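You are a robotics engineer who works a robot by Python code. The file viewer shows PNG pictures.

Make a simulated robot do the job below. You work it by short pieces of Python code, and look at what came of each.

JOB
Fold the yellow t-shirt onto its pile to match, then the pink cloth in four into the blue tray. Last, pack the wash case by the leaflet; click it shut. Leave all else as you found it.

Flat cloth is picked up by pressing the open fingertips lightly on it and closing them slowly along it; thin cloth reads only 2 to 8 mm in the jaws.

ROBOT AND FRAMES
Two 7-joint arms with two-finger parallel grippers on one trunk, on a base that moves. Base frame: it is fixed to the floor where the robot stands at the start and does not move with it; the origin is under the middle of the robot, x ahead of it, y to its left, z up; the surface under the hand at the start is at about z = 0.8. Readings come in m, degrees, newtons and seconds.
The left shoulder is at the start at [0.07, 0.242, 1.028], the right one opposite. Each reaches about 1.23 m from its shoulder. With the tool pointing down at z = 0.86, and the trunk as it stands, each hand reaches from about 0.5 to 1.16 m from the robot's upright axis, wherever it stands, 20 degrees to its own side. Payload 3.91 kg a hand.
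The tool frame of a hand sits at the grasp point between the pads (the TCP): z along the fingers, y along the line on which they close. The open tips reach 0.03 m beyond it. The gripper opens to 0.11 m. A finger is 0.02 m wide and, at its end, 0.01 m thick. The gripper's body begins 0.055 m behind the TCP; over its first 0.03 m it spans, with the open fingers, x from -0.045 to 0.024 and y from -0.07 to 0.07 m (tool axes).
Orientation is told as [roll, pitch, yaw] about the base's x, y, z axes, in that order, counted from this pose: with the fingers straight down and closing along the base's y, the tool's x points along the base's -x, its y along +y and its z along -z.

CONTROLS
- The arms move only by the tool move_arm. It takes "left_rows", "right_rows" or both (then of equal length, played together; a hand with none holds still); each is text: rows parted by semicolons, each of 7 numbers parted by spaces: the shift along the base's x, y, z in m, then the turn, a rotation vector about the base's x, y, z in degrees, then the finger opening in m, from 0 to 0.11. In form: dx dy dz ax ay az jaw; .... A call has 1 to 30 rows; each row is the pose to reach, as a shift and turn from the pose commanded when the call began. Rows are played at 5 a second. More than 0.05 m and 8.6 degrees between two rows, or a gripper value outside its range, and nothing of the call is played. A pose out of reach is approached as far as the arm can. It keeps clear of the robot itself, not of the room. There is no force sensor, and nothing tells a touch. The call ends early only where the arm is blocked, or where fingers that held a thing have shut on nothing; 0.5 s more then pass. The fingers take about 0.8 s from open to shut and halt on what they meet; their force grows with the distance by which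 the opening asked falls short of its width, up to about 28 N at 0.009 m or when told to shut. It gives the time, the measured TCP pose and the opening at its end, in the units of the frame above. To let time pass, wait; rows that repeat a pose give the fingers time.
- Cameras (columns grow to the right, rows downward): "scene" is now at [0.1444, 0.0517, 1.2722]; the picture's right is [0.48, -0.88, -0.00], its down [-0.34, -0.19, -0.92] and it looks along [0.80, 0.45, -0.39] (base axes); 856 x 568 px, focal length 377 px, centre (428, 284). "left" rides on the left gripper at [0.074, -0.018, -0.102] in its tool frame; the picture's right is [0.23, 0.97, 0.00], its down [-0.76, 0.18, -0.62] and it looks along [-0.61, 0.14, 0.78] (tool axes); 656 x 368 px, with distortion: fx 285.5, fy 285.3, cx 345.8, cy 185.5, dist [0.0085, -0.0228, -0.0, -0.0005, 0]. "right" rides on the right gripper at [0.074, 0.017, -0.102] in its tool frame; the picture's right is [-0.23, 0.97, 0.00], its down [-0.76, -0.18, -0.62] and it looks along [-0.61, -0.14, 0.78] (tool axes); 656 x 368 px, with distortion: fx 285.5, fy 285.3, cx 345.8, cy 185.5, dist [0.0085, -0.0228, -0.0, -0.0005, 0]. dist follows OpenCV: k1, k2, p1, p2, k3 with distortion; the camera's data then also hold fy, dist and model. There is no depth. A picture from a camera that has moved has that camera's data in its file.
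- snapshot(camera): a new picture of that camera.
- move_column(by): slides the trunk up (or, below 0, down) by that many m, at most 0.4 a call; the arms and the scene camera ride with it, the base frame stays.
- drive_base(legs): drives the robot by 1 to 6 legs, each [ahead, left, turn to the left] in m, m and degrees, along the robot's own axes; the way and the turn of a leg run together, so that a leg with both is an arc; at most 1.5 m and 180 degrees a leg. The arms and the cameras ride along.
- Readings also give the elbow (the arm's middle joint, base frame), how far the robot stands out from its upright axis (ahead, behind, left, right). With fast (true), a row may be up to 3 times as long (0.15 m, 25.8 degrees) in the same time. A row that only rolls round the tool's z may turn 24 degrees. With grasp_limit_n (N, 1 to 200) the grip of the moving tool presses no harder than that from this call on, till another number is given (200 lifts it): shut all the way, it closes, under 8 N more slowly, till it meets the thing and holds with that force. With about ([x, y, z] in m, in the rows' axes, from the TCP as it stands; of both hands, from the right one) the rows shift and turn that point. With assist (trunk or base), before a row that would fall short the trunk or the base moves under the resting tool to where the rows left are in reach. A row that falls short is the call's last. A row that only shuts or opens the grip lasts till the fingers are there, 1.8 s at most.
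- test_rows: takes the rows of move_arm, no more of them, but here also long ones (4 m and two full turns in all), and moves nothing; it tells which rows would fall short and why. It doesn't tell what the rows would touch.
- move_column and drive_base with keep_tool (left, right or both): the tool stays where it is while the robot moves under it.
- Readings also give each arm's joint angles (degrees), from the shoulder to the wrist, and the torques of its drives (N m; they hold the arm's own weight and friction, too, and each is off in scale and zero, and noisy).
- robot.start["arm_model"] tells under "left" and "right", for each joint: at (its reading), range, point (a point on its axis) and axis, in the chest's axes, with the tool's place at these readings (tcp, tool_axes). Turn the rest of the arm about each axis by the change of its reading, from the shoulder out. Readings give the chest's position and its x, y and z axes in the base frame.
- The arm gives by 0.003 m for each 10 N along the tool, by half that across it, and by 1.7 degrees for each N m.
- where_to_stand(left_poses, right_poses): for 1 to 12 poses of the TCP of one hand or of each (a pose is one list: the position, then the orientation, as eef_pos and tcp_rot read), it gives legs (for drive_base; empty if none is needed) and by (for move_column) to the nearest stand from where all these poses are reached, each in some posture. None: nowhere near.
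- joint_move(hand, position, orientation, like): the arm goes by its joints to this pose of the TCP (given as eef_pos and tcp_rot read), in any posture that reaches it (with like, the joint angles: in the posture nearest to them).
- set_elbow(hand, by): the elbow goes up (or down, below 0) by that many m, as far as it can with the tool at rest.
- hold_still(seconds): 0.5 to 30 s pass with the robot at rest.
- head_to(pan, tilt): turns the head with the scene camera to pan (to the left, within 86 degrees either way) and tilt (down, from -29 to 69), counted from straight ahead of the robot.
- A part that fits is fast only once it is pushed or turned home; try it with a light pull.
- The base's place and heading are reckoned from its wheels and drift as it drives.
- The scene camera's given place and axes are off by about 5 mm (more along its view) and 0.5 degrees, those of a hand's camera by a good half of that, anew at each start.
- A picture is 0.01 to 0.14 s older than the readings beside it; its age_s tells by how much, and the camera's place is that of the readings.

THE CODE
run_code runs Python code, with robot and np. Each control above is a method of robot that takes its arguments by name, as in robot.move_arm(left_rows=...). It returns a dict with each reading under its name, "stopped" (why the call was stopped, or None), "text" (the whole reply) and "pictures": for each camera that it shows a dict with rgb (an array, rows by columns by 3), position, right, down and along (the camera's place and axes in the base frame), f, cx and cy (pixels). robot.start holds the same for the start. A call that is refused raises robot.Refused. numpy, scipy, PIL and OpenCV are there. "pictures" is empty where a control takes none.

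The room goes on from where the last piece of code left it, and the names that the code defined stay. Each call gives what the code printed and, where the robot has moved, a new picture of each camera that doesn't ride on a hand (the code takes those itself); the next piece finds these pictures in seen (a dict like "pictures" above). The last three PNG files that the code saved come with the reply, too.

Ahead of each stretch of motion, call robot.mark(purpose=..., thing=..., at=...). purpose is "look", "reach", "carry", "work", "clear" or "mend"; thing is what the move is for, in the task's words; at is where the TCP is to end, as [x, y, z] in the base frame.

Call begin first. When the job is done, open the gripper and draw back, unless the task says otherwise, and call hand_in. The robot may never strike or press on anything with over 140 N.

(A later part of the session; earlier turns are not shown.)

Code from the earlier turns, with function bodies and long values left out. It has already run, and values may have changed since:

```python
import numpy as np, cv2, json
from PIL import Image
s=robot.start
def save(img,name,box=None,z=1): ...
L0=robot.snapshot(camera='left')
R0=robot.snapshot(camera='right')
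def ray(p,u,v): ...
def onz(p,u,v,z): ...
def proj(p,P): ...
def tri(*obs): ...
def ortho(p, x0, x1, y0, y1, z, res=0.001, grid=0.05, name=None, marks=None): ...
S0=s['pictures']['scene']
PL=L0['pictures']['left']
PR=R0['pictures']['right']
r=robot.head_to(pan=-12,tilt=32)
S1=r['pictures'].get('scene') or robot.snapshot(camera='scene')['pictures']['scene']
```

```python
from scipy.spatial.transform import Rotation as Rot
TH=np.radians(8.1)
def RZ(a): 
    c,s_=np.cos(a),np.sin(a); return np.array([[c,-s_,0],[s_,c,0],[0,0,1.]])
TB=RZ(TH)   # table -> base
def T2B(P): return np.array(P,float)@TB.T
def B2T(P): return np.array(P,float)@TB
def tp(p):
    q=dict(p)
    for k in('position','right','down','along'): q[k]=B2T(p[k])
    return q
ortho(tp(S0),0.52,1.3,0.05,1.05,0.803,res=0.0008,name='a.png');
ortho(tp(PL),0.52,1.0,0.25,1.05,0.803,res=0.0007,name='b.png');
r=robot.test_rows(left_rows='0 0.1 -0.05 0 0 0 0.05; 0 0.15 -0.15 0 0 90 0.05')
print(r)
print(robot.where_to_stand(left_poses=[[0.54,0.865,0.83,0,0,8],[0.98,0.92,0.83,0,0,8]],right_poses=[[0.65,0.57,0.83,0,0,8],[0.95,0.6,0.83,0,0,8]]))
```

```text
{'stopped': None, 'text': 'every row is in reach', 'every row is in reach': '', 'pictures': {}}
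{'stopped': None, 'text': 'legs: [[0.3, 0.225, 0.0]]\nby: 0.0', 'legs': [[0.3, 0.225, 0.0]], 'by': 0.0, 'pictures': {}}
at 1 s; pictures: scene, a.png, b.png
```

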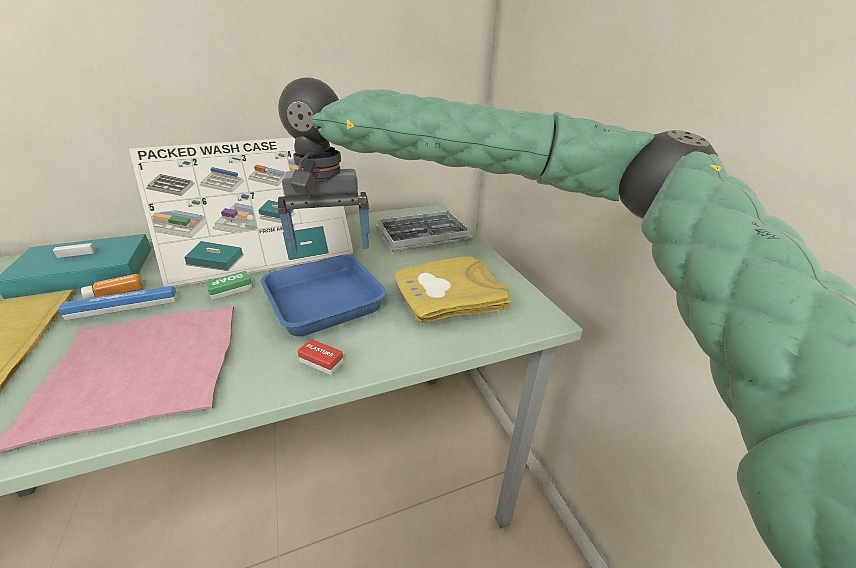

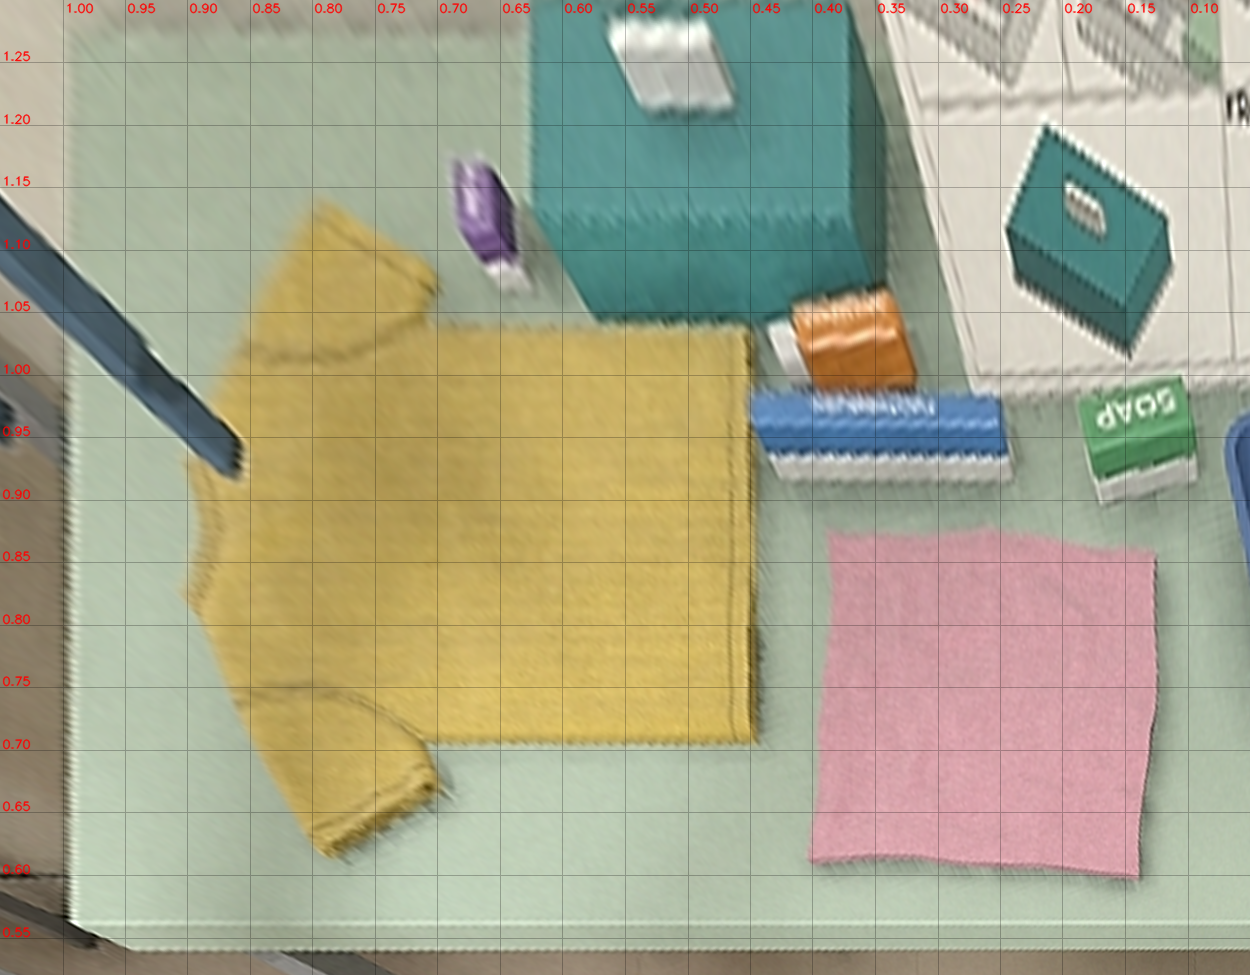

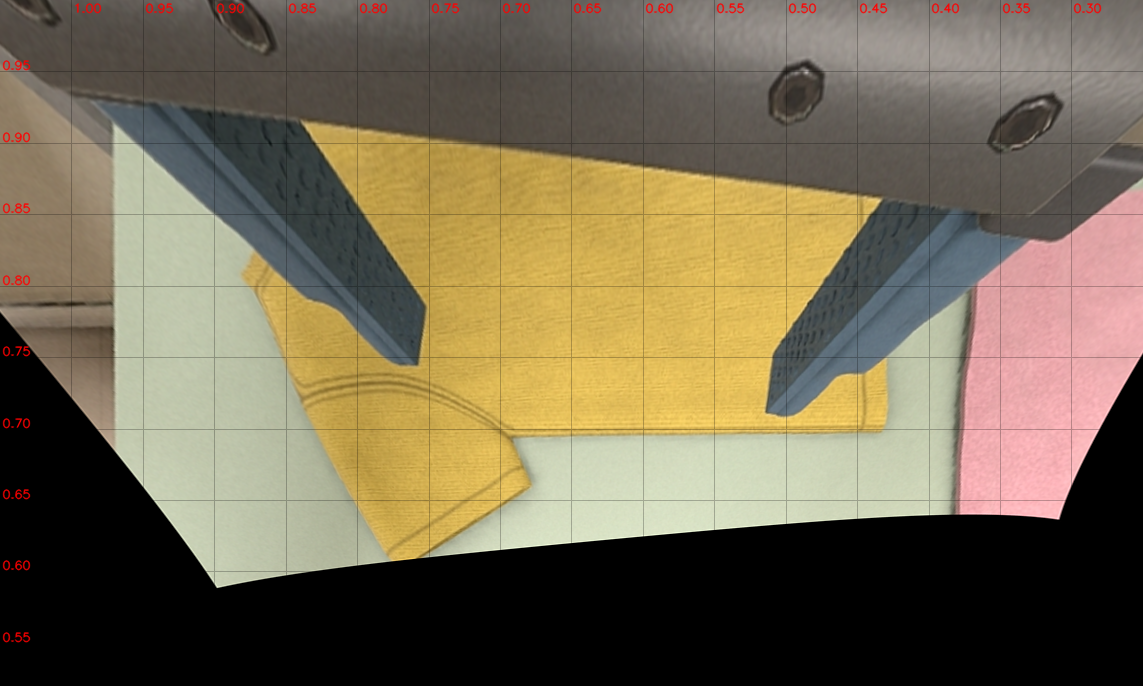

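```python
from scipy.spatial.transform import Slerp
from scipy.interpolate import PchipInterpolator, CubicSpline
R0M=np.diag([-1.,1,-1])
ST={'r':None}; CMD={}; LOG=[]
def Dm(yaw=0,pitch=0,roll=0):
    # turn by yaw about z first, then lean: pitch about table y, roll about table x
    return (Rot.from_euler('x',roll,degrees=True)*Rot.from_euler('y',pitch,degrees=True)*Rot.from_euler('z',yaw,degrees=True))
def meas(h,r=None):
    r=r or ST['r']
    return B2T(r[h+'_eef_pos']), Rot.from_matrix(TB.T)*Rot.from_euler('xyz',r[h+'_tcp_rot'],degrees=True), r[h+'_opening']
def sync(hs=('left','right')):
    for h in hs:
        p,D,j=meas(h); CMD[h]=(p,D,CMD[h][2] if h in CMD else 0.11)
def upd(r):
    if 'left_eef_pos' in r: ST['r']=r; LOG.append({k:v for k,v in r.items() if k not in('pictures','text')})
    return r
def show(r=None,hs=('left','right')):
    r=r or ST['r']
    print('t',r['time'],'stopped',r['stopped'],'base',r['robot x, y, heading'],'chest',r['chest position'])
    for h in hs:
        p,D,j=meas(h,r); c=CMD[h]
        print(h,'p',p.round(4),'err mm',((p-c[0])*1000).round(1),'rpy',D.as_euler('xyz',degrees=True).round(1),'dang',round(np.degrees((D*c[1].inv()).magnitude()),1),'jaw',j)
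        print('   q',r[h+'_joint angles'],'tq',r[h+'_joint torques'],'elbow',B2T(r[h+'_elbow']).round(3))
def rows_txt(h,poses):
    p0,D0,_=CMD[h]; out=[]
    for p,D,j in poses:
        d=T2B(np.array(p)-p0); a=T2B((D*D0.inv()).as_rotvec(degrees=True))
        out.append('%.5f %.5f %.5f %.3f %.3f %.3f %.4f'%(*d,*a,min(max(j,0),0.11)))
    return '; '.join(out)
def pad(L,R):
    if L and R:
        n=max(len(L),len(R)); L=L+[L[-1]]*(n-len(L)); R=R+[R[-1]]*(n-len(R))
    return L,R
def test(L=None,R=None):
    L,R=pad(L,R); kw={}
    n=len(L or R); idx=np.unique(np.round(np.linspace(0,n-1,min(n,30))).astype(int))
    if L: kw['left_rows']=rows_txt('left',[L[i] for i in idx])
    if R: kw['right_rows']=rows_txt('right',[R[i] for i in idx])
    t=robot.test_rows(**kw)['text']; print('test:',t); return t.startswith('every')
def play(L=None,R=None,**k):
    L,R=pad(L,R); n=len(L or R)
    for i in range(0,n,30):
        kw=dict(k)
        if L: kw['left_rows']=rows_txt('left',L[i:i+30])
        if R: kw['right_rows']=rows_txt('right',R[i:i+30])
        r=upd(robot.move_arm(**kw))
        for h,X in(('left',L),('right',R)):
            if X: x=X[i:i+30][-1]; CMD[h]=(np.array(x[0],float),x[1],x[2])
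        if r['stopped']:
            print('STOPPED',r['stopped']); print(r['text'][:600]); sync([h for h,X in(('left',L),('right',R)) if X]); break
    return r
def path(start,wps,n=None,step=0.04,astep=7.5,ease=True):
    # smooth path from start through waypoints (p,D,jaw)
    K=[start]+list(wps)
    P=np.array([k[0] for k in K],float); J=np.array([k[2] for k in K],float)
    Rs=Rot.concatenate([k[1] for k in K])
    c=[max(np.linalg.norm(P[i+1]-P[i])/step,np.degrees((Rs[i+1]*Rs[i].inv()).magnitude())/astep,1e-3) for i in range(len(K)-1)]
    t=np.r_[0,np.cumsum(c)]
    fp=PchipInterpolator(t,P) if len(K)>2 else (lambda x:P[0]+(P[1]-P[0])*(np.array(x)[:,None]/t[-1]))
    sl=Slerp(t,Rs)
    m=n or max(1,int(np.ceil(t[-1]*(1.2 if ease else 1))))
    while True:
        x=np.arange(1,m+1)/m
        if ease and m>2: x=x-0.45*np.sin(2*np.pi*x)/(2*np.pi)*0.9
        x=np.clip(x*t[-1],0,t[-1]); pp=fp(x); rr=sl(x); jj=np.interp(x,t,J)
        dp=np.linalg.norm(np.diff(np.vstack([P[0],pp]),axis=0),axis=1).max()
        ra=Rot.concatenate([Rs[0],rr]); da=np.degrees((ra[1:]*ra[:-1].inv()).magnitude()).max()
        if dp<0.049 and da<8.5: break
        m+=1
    return [(pp[i],rr[i],float(jj[i])) for i in range(m)]
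def both(Lw,Rw,**k):
    a=path(CMD['left'],Lw,**k); b=path(CMD['right'],Rw,**k); n=max(len(a),len(b)); k['n']=n
    return path(CMD['left'],Lw,**k),path(CMD['right'],Rw,**k)
def mark(pu,th,at): robot.mark(purpose=pu,thing=th,at=[round(float(x),4) for x in T2B(at)])
PICS={}
def snap(c,name=None):
    r=robot.snapshot(camera=c); p=tp(r['pictures'][c]); p['cam']=c; p['st']={k:v for k,v in ST['r'].items() if k not in('pictures','text')}
    if name: PICS[name]=p
    return p
upd(robot.start); sync()
r=dict(robot.start); 
for yaw in (90,-90):
    print(yaw); test(L=path(CMD['left'],[([0.645,0.78,0.95],Dm(yaw),0.04)]))
print(robot.start['arm_model']['left']['axis'][-1])
```

```text
90
test: every row is in reach
-90
test: every row is in reach
[-0.0164, -0.0085, 0.9998]
at 1 s; pictures: scene
```

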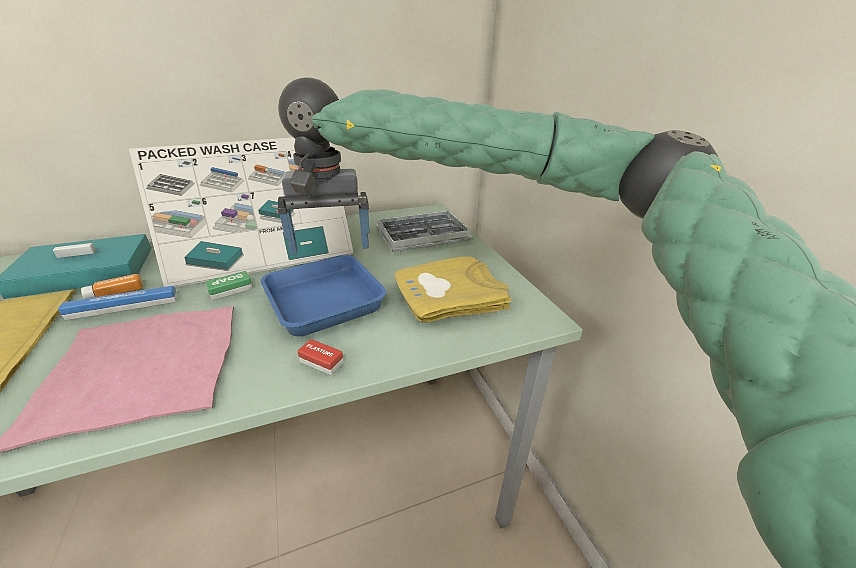

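```python
mark('reach','yellow t-shirt, near sleeve',[0.645,0.79,0.96])
play(L=path(CMD['left'],[([0.645,0.79,0.96],Dm(-90),0.045)])); show()
PL1=snap('left','PL1'); save(PL1['rgb'],'a.png',None,2)
# arc to table (0.06,0.60), heading 8.1
bx,by,bh=ST['r']['robot x, y, heading']
tgt=T2B([0.06,0.60,0]); d=RZ(-np.radians(bh))@(tgt-np.array([bx,by,0])); print(d)
```

```text
t 5.3 stopped None base [-0.0021, 0.0, 0.2] chest [0.008, 0.0047, 1.0273]
left p [0.6423 0.7896 0.9614] err mm [-2.7 -0.4  1.4] rpy [  0.   -0.3 -89.7] dang 0.4 jaw 0.0452
   q [-18.1, 79.1, 44.7, 91.6, 79.3, -115.5, -88.3] tq [20.35, 69.29, 19.42, 5.79, 0.23, -0.17, -0.06] elbow [0.18  0.76  0.947]
right p [ 0.7515 -0.0821  0.9852] err mm [-0.1  0.   0. ] rpy [-0.1  0.1 -8.1] dang 0.0 jaw 0.1098
   q [99.8, 25.6, -86.1, 97.5, -80.4, 96.6, -107.2] tq [48.42, 0.27, 14.45, -0.49, 0.43, -0.3, 0.06] elbow [ 0.498 -0.517  1.116]
[-0.02093617  0.60254502  0.        ]
at 5 s; pictures: scene, a.png
```

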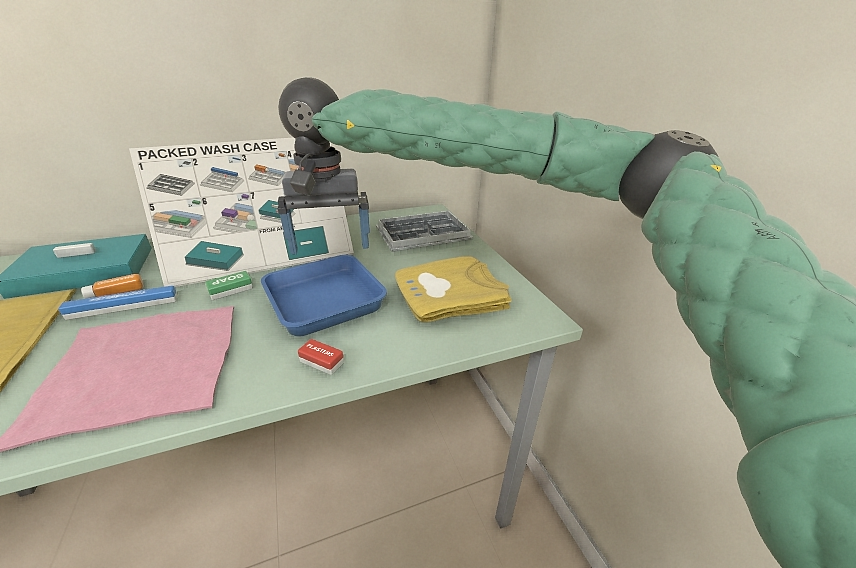

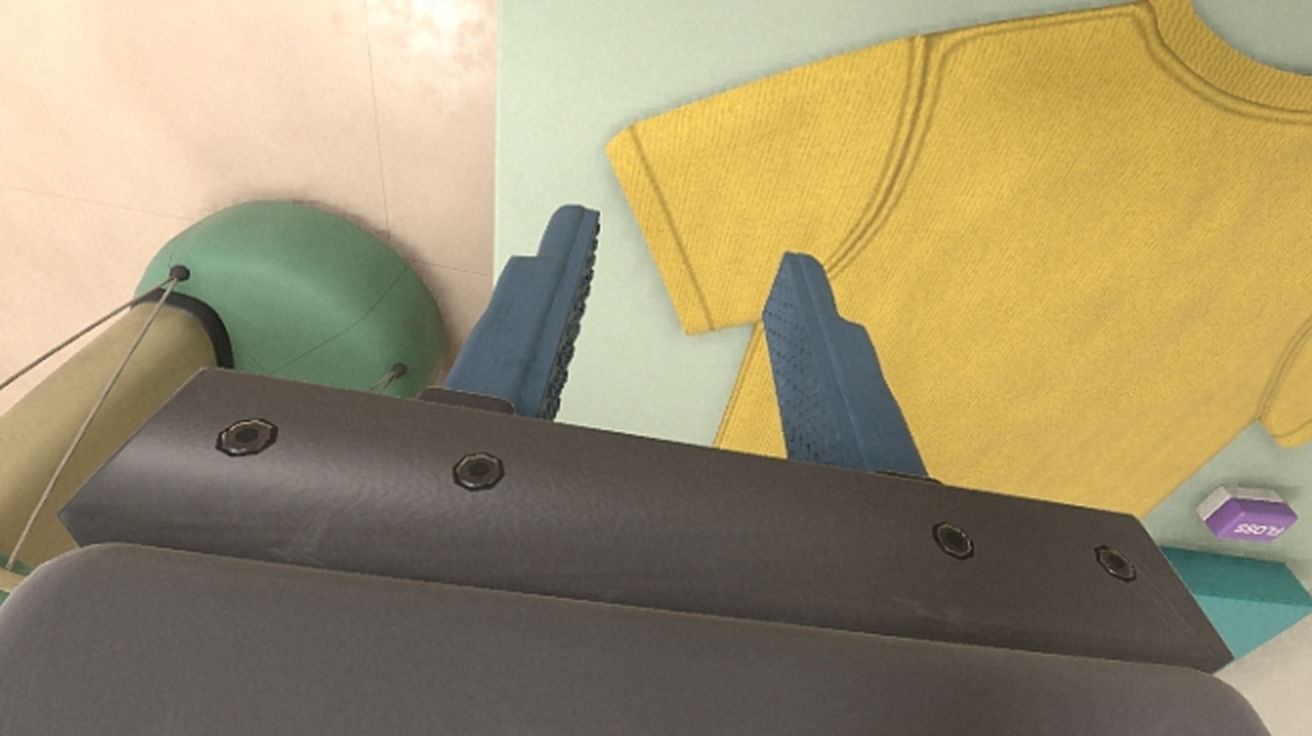

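```python
def leg_to(u,v,hd):
    bx,by,bh=ST['r']['robot x, y, heading']
    tgt=T2B([u,v,0]); d=(RZ(-np.radians(bh))@(tgt-np.array([bx,by,0])))[:2]
    th=np.radians(hd+np.degrees(TH)-bh)
    if abs(th)>1e-4:
        V=np.array([[np.sin(th)/th,-(1-np.cos(th))/th],[(1-np.cos(th))/th,np.sin(th)/th]]); d=np.linalg.solve(V,d)
    return [round(float(d[0]),4),round(float(d[1]),4),round(float(np.degrees(th)),2)]
mark('reach','yellow t-shirt',[0.645,0.79,0.96])
lg=leg_to(0.06,0.60,0); print(lg)
r=upd(robot.drive_base(legs=[lg],keep_tool='left')); print(r['text'][:200]); sync(); show()
if not r['stopped']:
    r=upd(robot.move_column(by=0.2,keep_tool='both')); print(r['text'][:100]); sync(); show()
    mark('look','yellow t-shirt',CMD['left'][0])
    r=upd(robot.head_to(pan=-3,tilt=42))
    S2=snap('scene','S2')
    ortho(S2,0.52,1.3,0.05,1.05,0.803,res=0.0008,name='a.png');
```

```text
[0.0206, 0.603, 7.9]
time: 18.1
left_eef_pos: [0.5232, 0.9025, 0.9624]
left_tcp_rot: [0.0, -0.2, -81.4]
left_opening: 0.0452
left_joint angles: [-37.8, 135.7, 45.8, 129.1, 116.5, -67.3, -24.5]
left_joint torques: [44.85, 
t 18.1 stopped None base [-0.0205, 0.6298, 8.6] chest [-0.0104, 0.6317, 1.0278]
left p [0.6451 0.8198 0.9624] err mm [0. 0. 0.] rpy [  0.   -0.2 -89.5] dang 0.0 jaw 0.0452
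   q [-37.8, 135.7, 45.8, 129.1, 116.5, -67.3, -24.5] tq [44.85, 21.32, 16.22, -8.3, 0.6, -0.14, -0.23] elbow [0.405 1.228 1.333]
right p [0.8245 0.6532 0.9853] err mm [0. 0. 0.] rpy [-0.1  0.1  0.3] dang 0.0 jaw 0.1098
   q [99.9, 25.3, -86.2, 97.6, -80.4, 96.7, -106.9] tq [47.62, 0.63, 16.0, -3.2, 0.1, -0.04, -0.19] elbow [0.638 0.188 1.118]
time: 21.7
left_eef_pos: [0.5235, 0.903, 0.9611]
left_tcp_rot: [0.0, -0.2, -81.4]
left_opening: 0.04
t 21.7 stopped None base [-0.0205, 0.6298, 8.6] chest [-0.0077, 0.6322, 1.228]
left p [0.6455 0.8202 0.9611] err mm [0. 0. 0.] rpy [  0.   -0.2 -89.5] dang 0.0 jaw 0.0452
   q [-53.5, 140.9, 36.9, 130.6, 95.1, -51.6, -13.1] tq [53.52, 13.39, 17.14, -2.12, 0.36, -0.15, -0.08] elbow [0.502 1.194 1.463]
right p [0.8243 0.6531 0.9848] err mm [0. 0. 0.] rpy [-0.1  0.2  0.3] dang 0.0 jaw 0.1098
   q [88.9, 25.9, -93.5, 100.0, -92.1, 86.2, -105.8] tq [48.19, 1.93, 16.36, 1.92, 0.04, -0.21, 0.26] elbow [0.644 0.182 1.217]
at 23 s; pictures: scene, a.png
```

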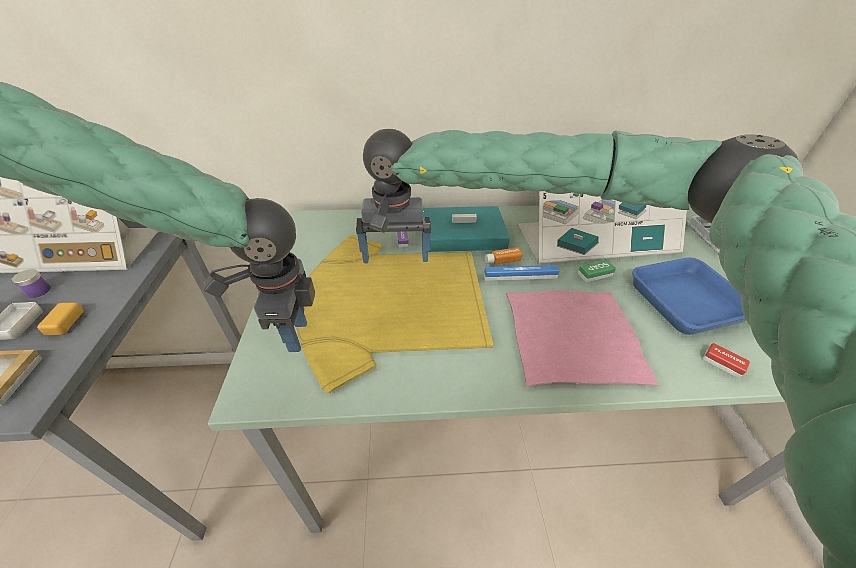

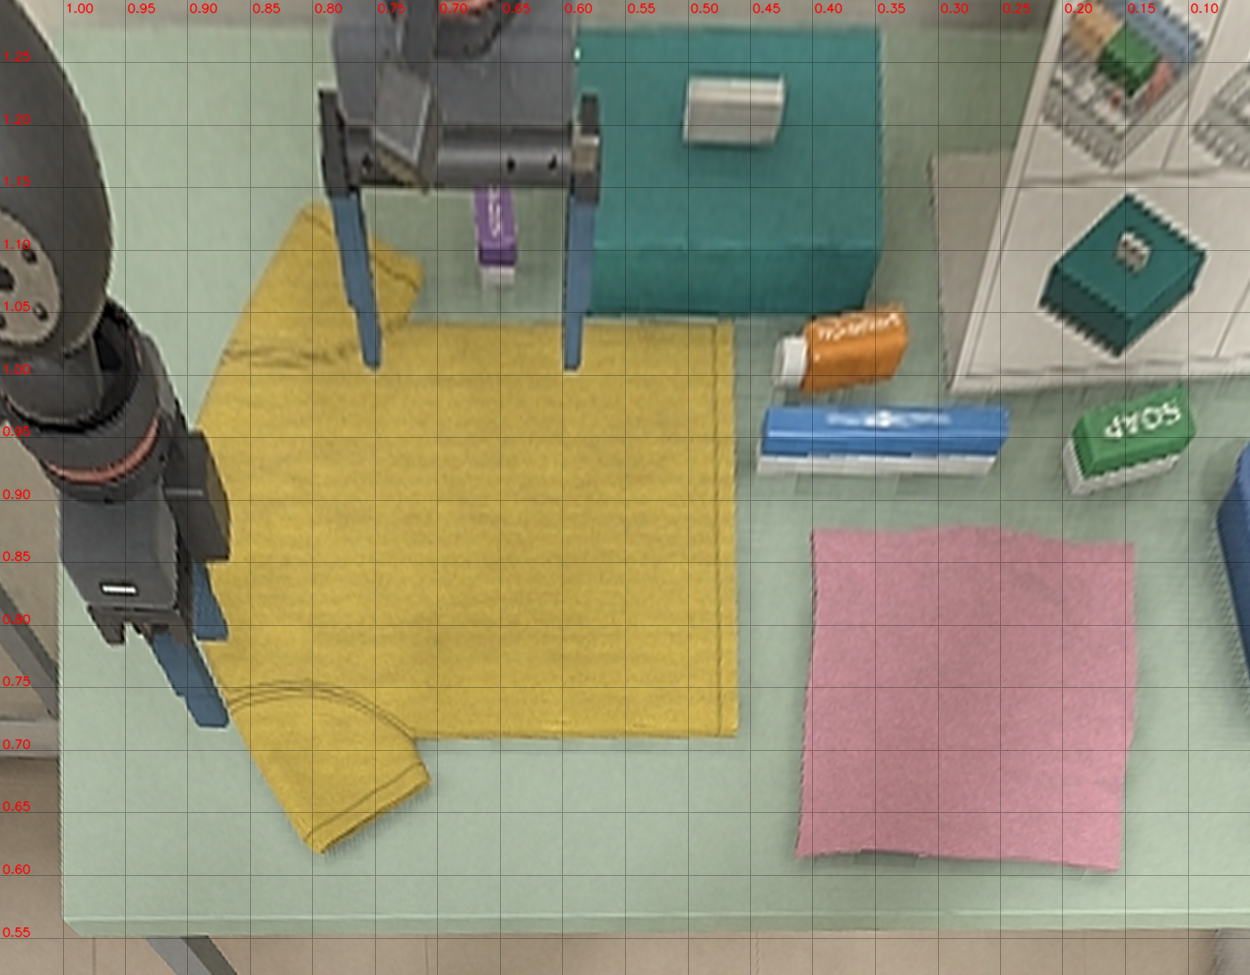

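```python
PL2=snap('left','PL2'); PR2=snap('right','PR2')
save(PR2['rgb'],'a.png',None,2); save(PL2['rgb'],'b.png',None,2)
save(S2['rgb'],'c.png',(200,190,570,440),4)
for p in (S2,PL2,PR2): print({k:np.round(p[k],4) for k in('position','right','down','along')})
```

```text
{'position': array([0.2198, 0.6234, 1.4415]), 'right': array([-0.0478, -0.9988,  0.0018]), 'down': array([-0.6757,  0.031 , -0.7365]), 'along': array([ 0.7356, -0.0365, -0.6764])}
{'position': array([0.6268, 0.896 , 1.0625]), 'right': array([ 0.9718,  0.2356, -0.0012]), 'down': array([ 0.1846, -0.7579,  0.6258]), 'along': array([ 0.1465, -0.6084, -0.78  ])}
{'position': array([0.7516, 0.6695, 1.0868]), 'right': array([ 0.2232,  0.9748, -0.0024]), 'down': array([ 0.7642, -0.1734,  0.6214]), 'along': array([ 0.6052, -0.1406, -0.7835])}
at 23 s; pictures: a.png, b.png, c.png
```

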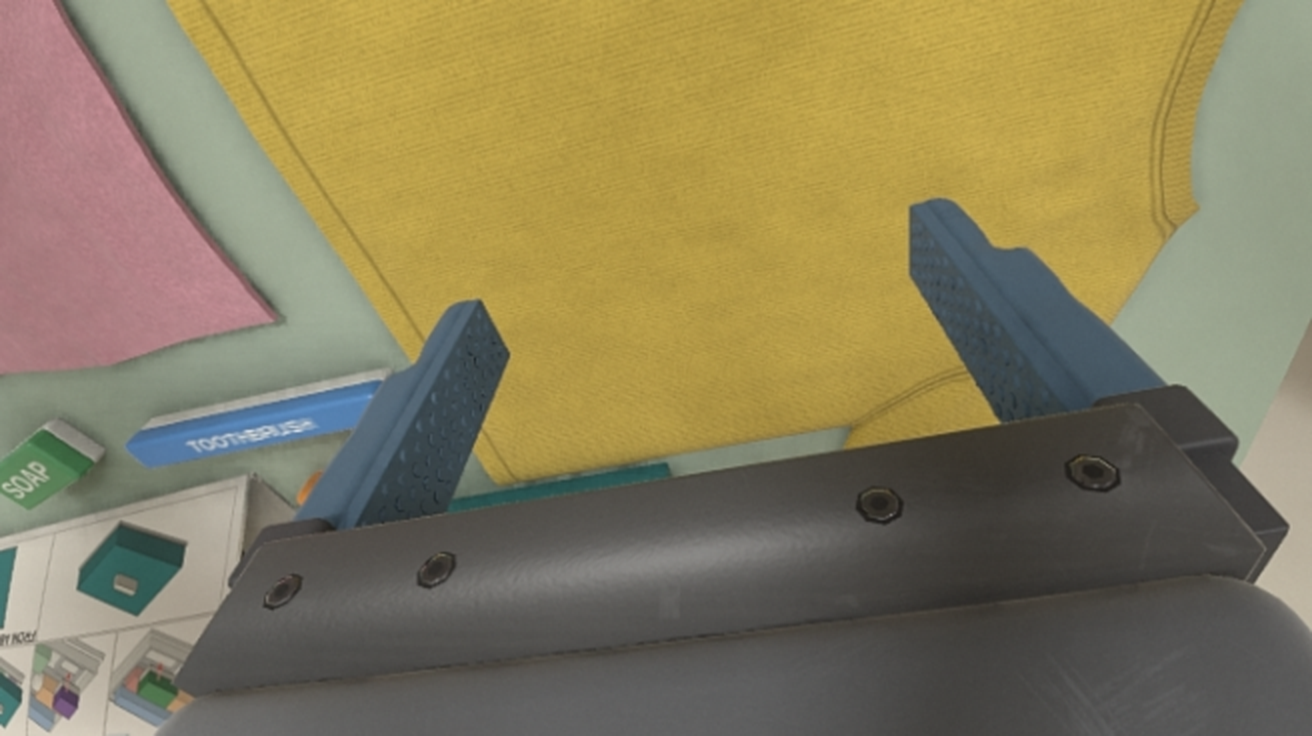

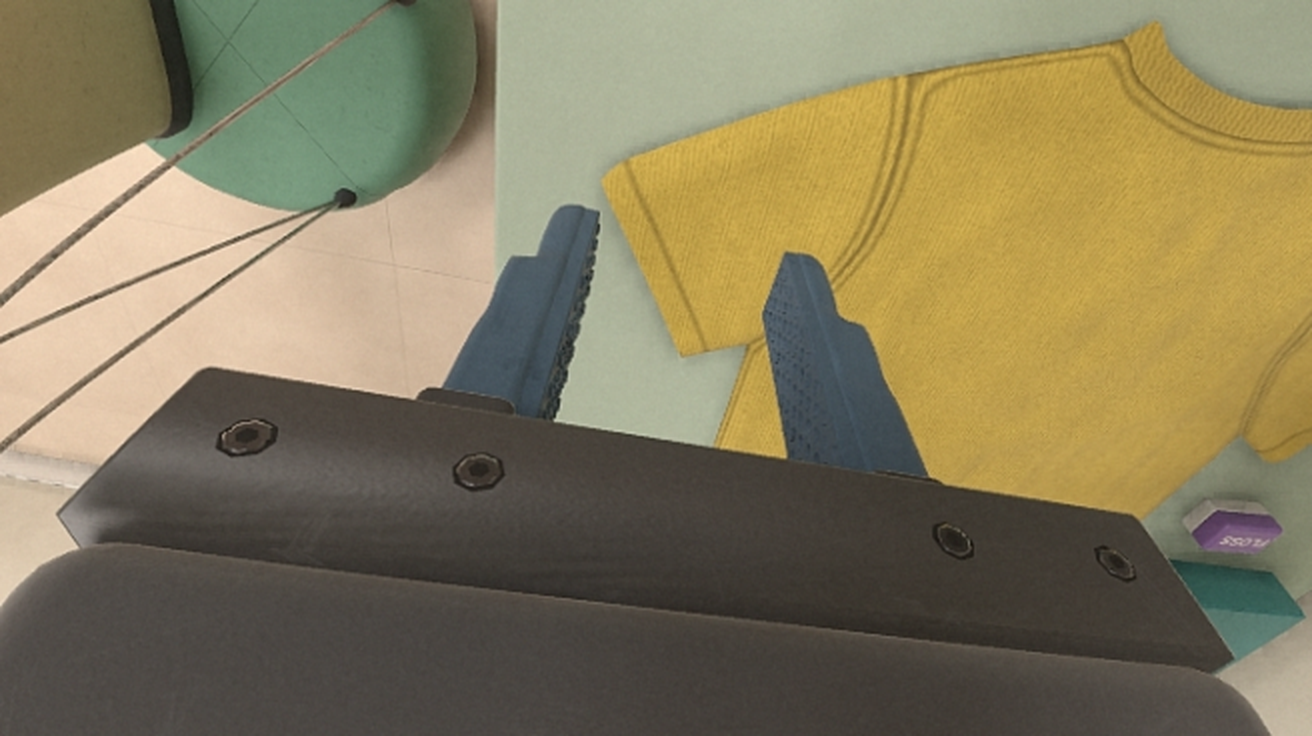

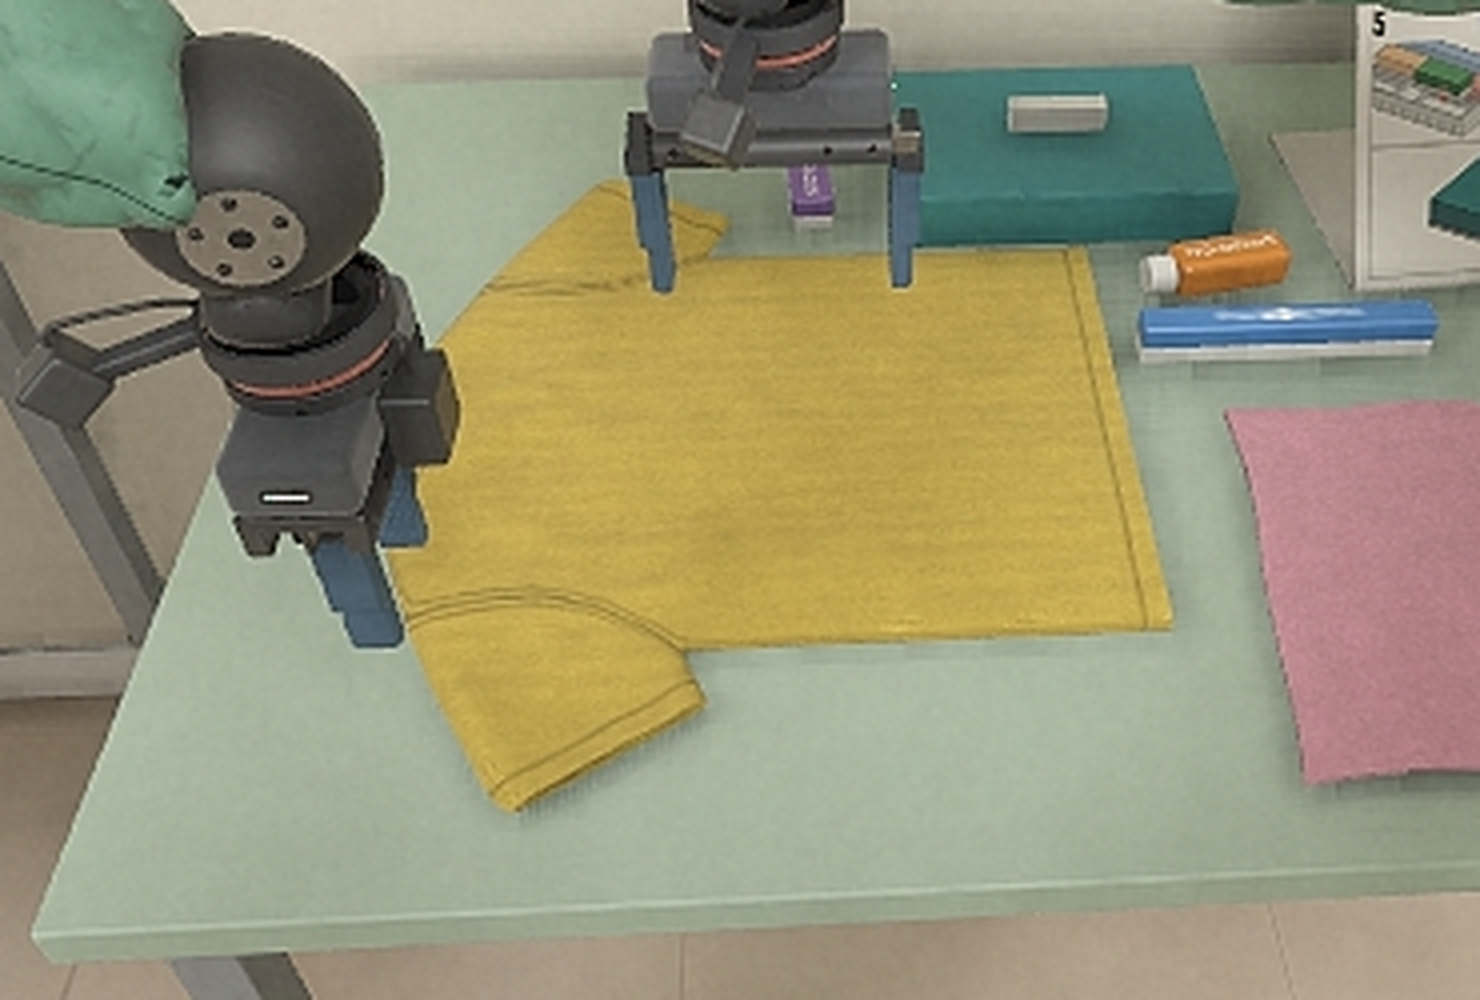

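```python
def toolpts(st,h,pts):
    p,D,j=meas(h,st); return p+np.array(pts)@(D.as_matrix()@R0M).T
def tips(st,h):
    w=st[h+'_opening']/2
    return toolpts(st,h,[[0.01,-w,0.03],[-0.01,-w,0.03],[0.01,w,0.03],[-0.01,w,0.03]])
def zoomgrid(p,cs,half=14,z=12,name='a.png',marks=None,cols=4):
    tiles=[]
    for i,c in enumerate(cs):
        u0,v0=int(round(c[0]))-half,int(round(c[1]))-half
        im=Image.fromarray(p['rgb'] if isinstance(p,dict) else p[i]['rgb']).crop((u0,v0,u0+2*half,v0+2*half)).resize((2*half*z,2*half*z),Image.BICUBIC)
        a=np.array(im)
        cv2.drawMarker(a,(int((c[0]-u0+0.5)*z),int((c[1]-v0+0.5)*z)),(255,0,255),cv2.MARKER_CROSS,14,1)
        cv2.putText(a,'%d: %.1f,%.1f'%(i,c[0],c[1]),(3,14),cv2.FONT_HERSHEY_SIMPLEX,0.5,(255,0,0),1,cv2.LINE_AA)
        a[-1]=0;a[:,-1]=0
        tiles.append(a)
    while len(tiles)%cols: tiles.append(np.zeros_like(tiles[0]))
    Image.fromarray(np.vstack([np.hstack(tiles[i:i+cols]) for i in range(0,len(tiles),cols)])).save(name)
for nm,p in(('S0',S0),('PL',PL),('PR',PR),('S1',S1)):
    q=tp(p); q['cam']={'S':'scene'}.get(nm[0]) or {'PL':'left','PR':'right'}[nm]; q['st']={k:v for k,v in robot.start.items() if k not in('pictures','text')}; PICS[nm]=q
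cs=[];ps=[]
for nm,h in(('PL','left'),('PL2','left'),('PR2','right')):
    p=PICS[nm]; uv=proj(p,tips(p['st'],h)); cs+=list(uv); ps+=[p]*4
zoomgrid(ps,cs,name='a.png')
cs=[];ps=[]
for nm,h in(('S0','left'),('S0','right'),('S2','left'),('S2','right')):
    p=PICS[nm]; w=p['st'][h+'_opening']/2+0.004
    uv=proj(p,toolpts(p['st'],h,[[0,-w,0.03],[0,w,0.03]])); cs+=list(uv); ps+=[p]*2
zoomgrid(ps,cs,name='b.png')
```

```text
at 23 s; pictures: a.png, b.png
```

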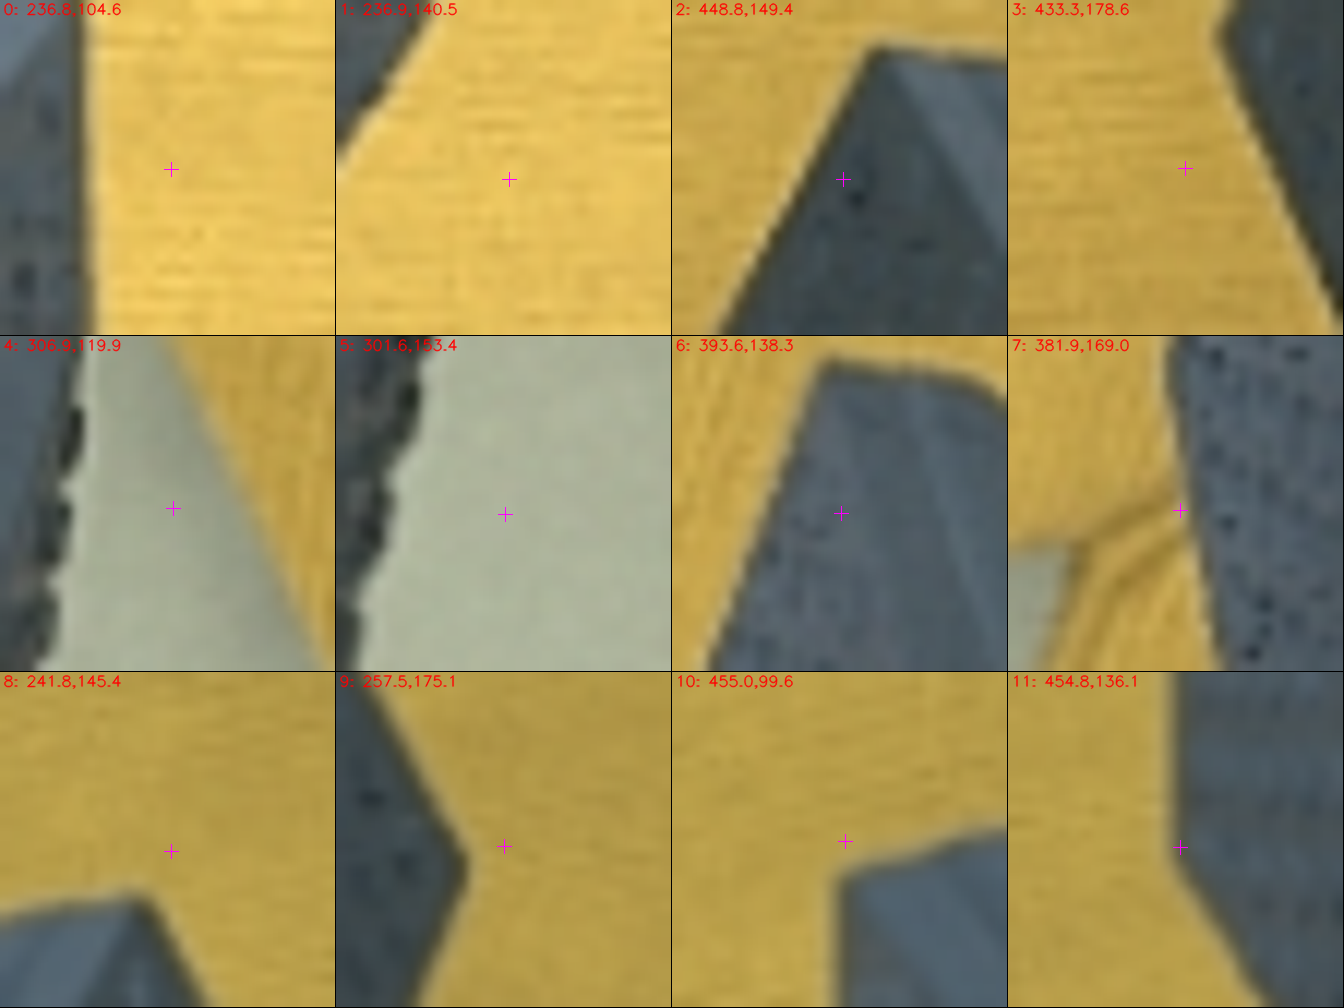

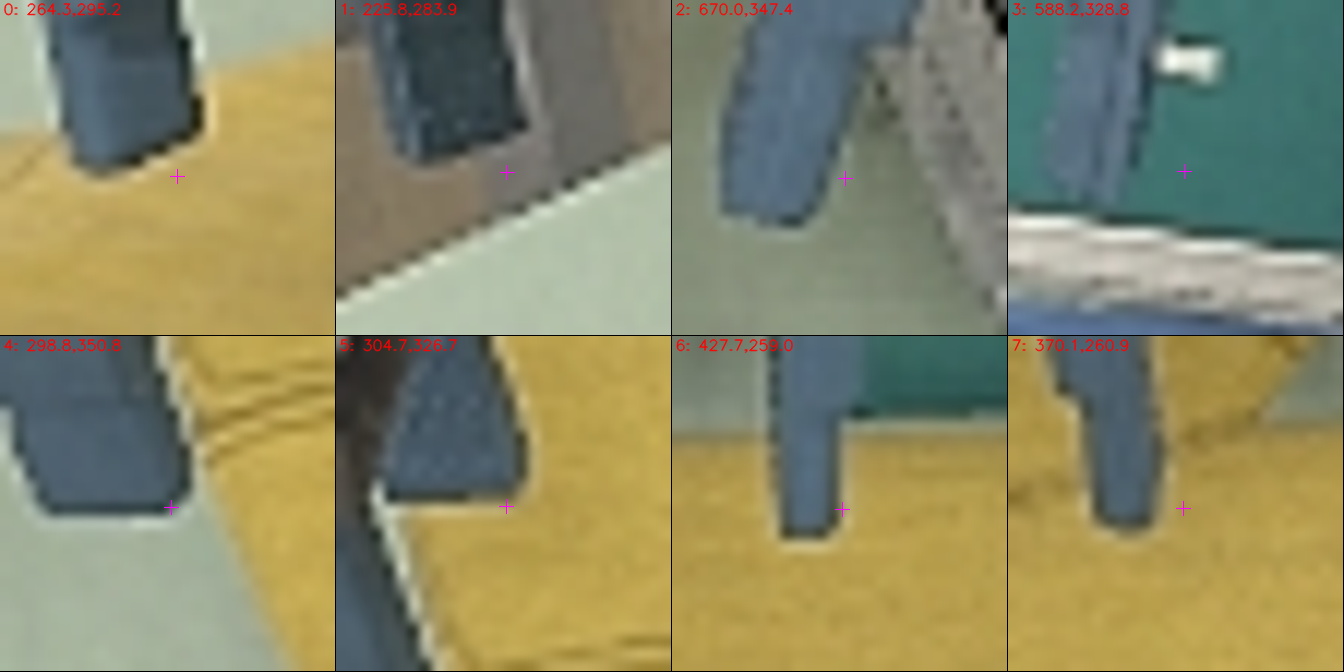

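```python
OBS={ # rough pixels
 'hemN':{'S0':(339,363),'PL':(143,70),'S2':(492.5,347)},
 'pitN':{'S0':(242,340),'PL':(404.5,90),'S2':(371,352),'PL2':(373,172),'PL1':(379,160)},
 'cuffN':{'S0':(238,348),'PL':(398,52),'S2':(376,365),'PL2':(340,178),'PL1':(343,167)},
 'colN':{'PL':(528,187),'PL2':(579,10)},
 'pitF':{'PR2':(425,213),'S2':(378,253.5),'PL2':(619,218),'PL1':(628,209)},
 'hemF':{'PR2':(248,242),'S2':(471,251.5),'S0':(401,300)},
 'pinkFL':{'PR2':(139,161),'S2':(506,292),'S0':(397,332),'PL':(118,153)},
 'pinkFR':{'PR':(566,92),'S0':(502.5,356.5),'S1':(233,306),'S2':(618,290)},
 'pinkNR':{'S0':(464,441),'S1':(212,407),'S2':(658,385)},
 'pinkNL':{'S0':(330,397),'S2':(526.5,386)},
 'drop2':{'PR':(204,140),'S0':(709.5,418),'S1':(413.5,288.5)},
 'drop3':{'PR':(185.5,118.5),'S0':(714,428),'S1':(417.5,294.5)},
}
items=[(k,n,uv) for k,d in OBS.items() for n,uv in d.items()]
for j,nm in enumerate(('a.png','b.png')):
    it=items[j*20:(j+1)*20]
    zoomgrid([PICS[n] for k,n,uv in it],[uv for k,n,uv in it],half=11,z=12,name=nm,cols=5)
    print([(i,k,n) for i,(k,n,uv) in enumerate(it)])
```

```text
[(0, 'hemN', 'S0'), (1, 'hemN', 'PL'), (2, 'hemN', 'S2'), (3, 'pitN', 'S0'), (4, 'pitN', 'PL'), (5, 'pitN', 'S2'), (6, 'pitN', 'PL2'), (7, 'pitN', 'PL1'), (8, 'cuffN', 'S0'), (9, 'cuffN', 'PL'), (10, 'cuffN', 'S2'), (11, 'cuffN', 'PL2'), (12, 'cuffN', 'PL1'), (13, 'colN', 'PL'), (14, 'colN', 'PL2'), (15, 'pitF', 'PR2'), (16, 'pitF', 'S2'), (17, 'pitF', 'PL2'), (18, 'pitF', 'PL1'), (19, 'hemF', 'PR2')]
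[(0, 'hemF', 'S2'), (1, 'hemF', 'S0'), (2, 'pinkFL', 'PR2'), (3, 'pinkFL', 'S2'), (4, 'pinkFL', 'S0'), (5, 'pinkFL', 'PL'), (6, 'pinkFR', 'PR'), (7, 'pinkFR', 'S0'), (8, 'pinkFR', 'S1'), (9, 'pinkFR', 'S2'), (10, 'pinkNR', 'S0'), (11, 'pinkNR', 'S1'), (12, 'pinkNR', 'S2'), (13, 'pinkNL', 'S0'), (14, 'pinkNL', 'S2'), (15, 'drop2', 'PR'), (16, 'drop2', 'S0'), (17, 'drop2', 'S1'), (18, 'drop3', 'PR'), (19, 'drop3', 'S0')]
at 23 s; pictures: a.png, b.png
```

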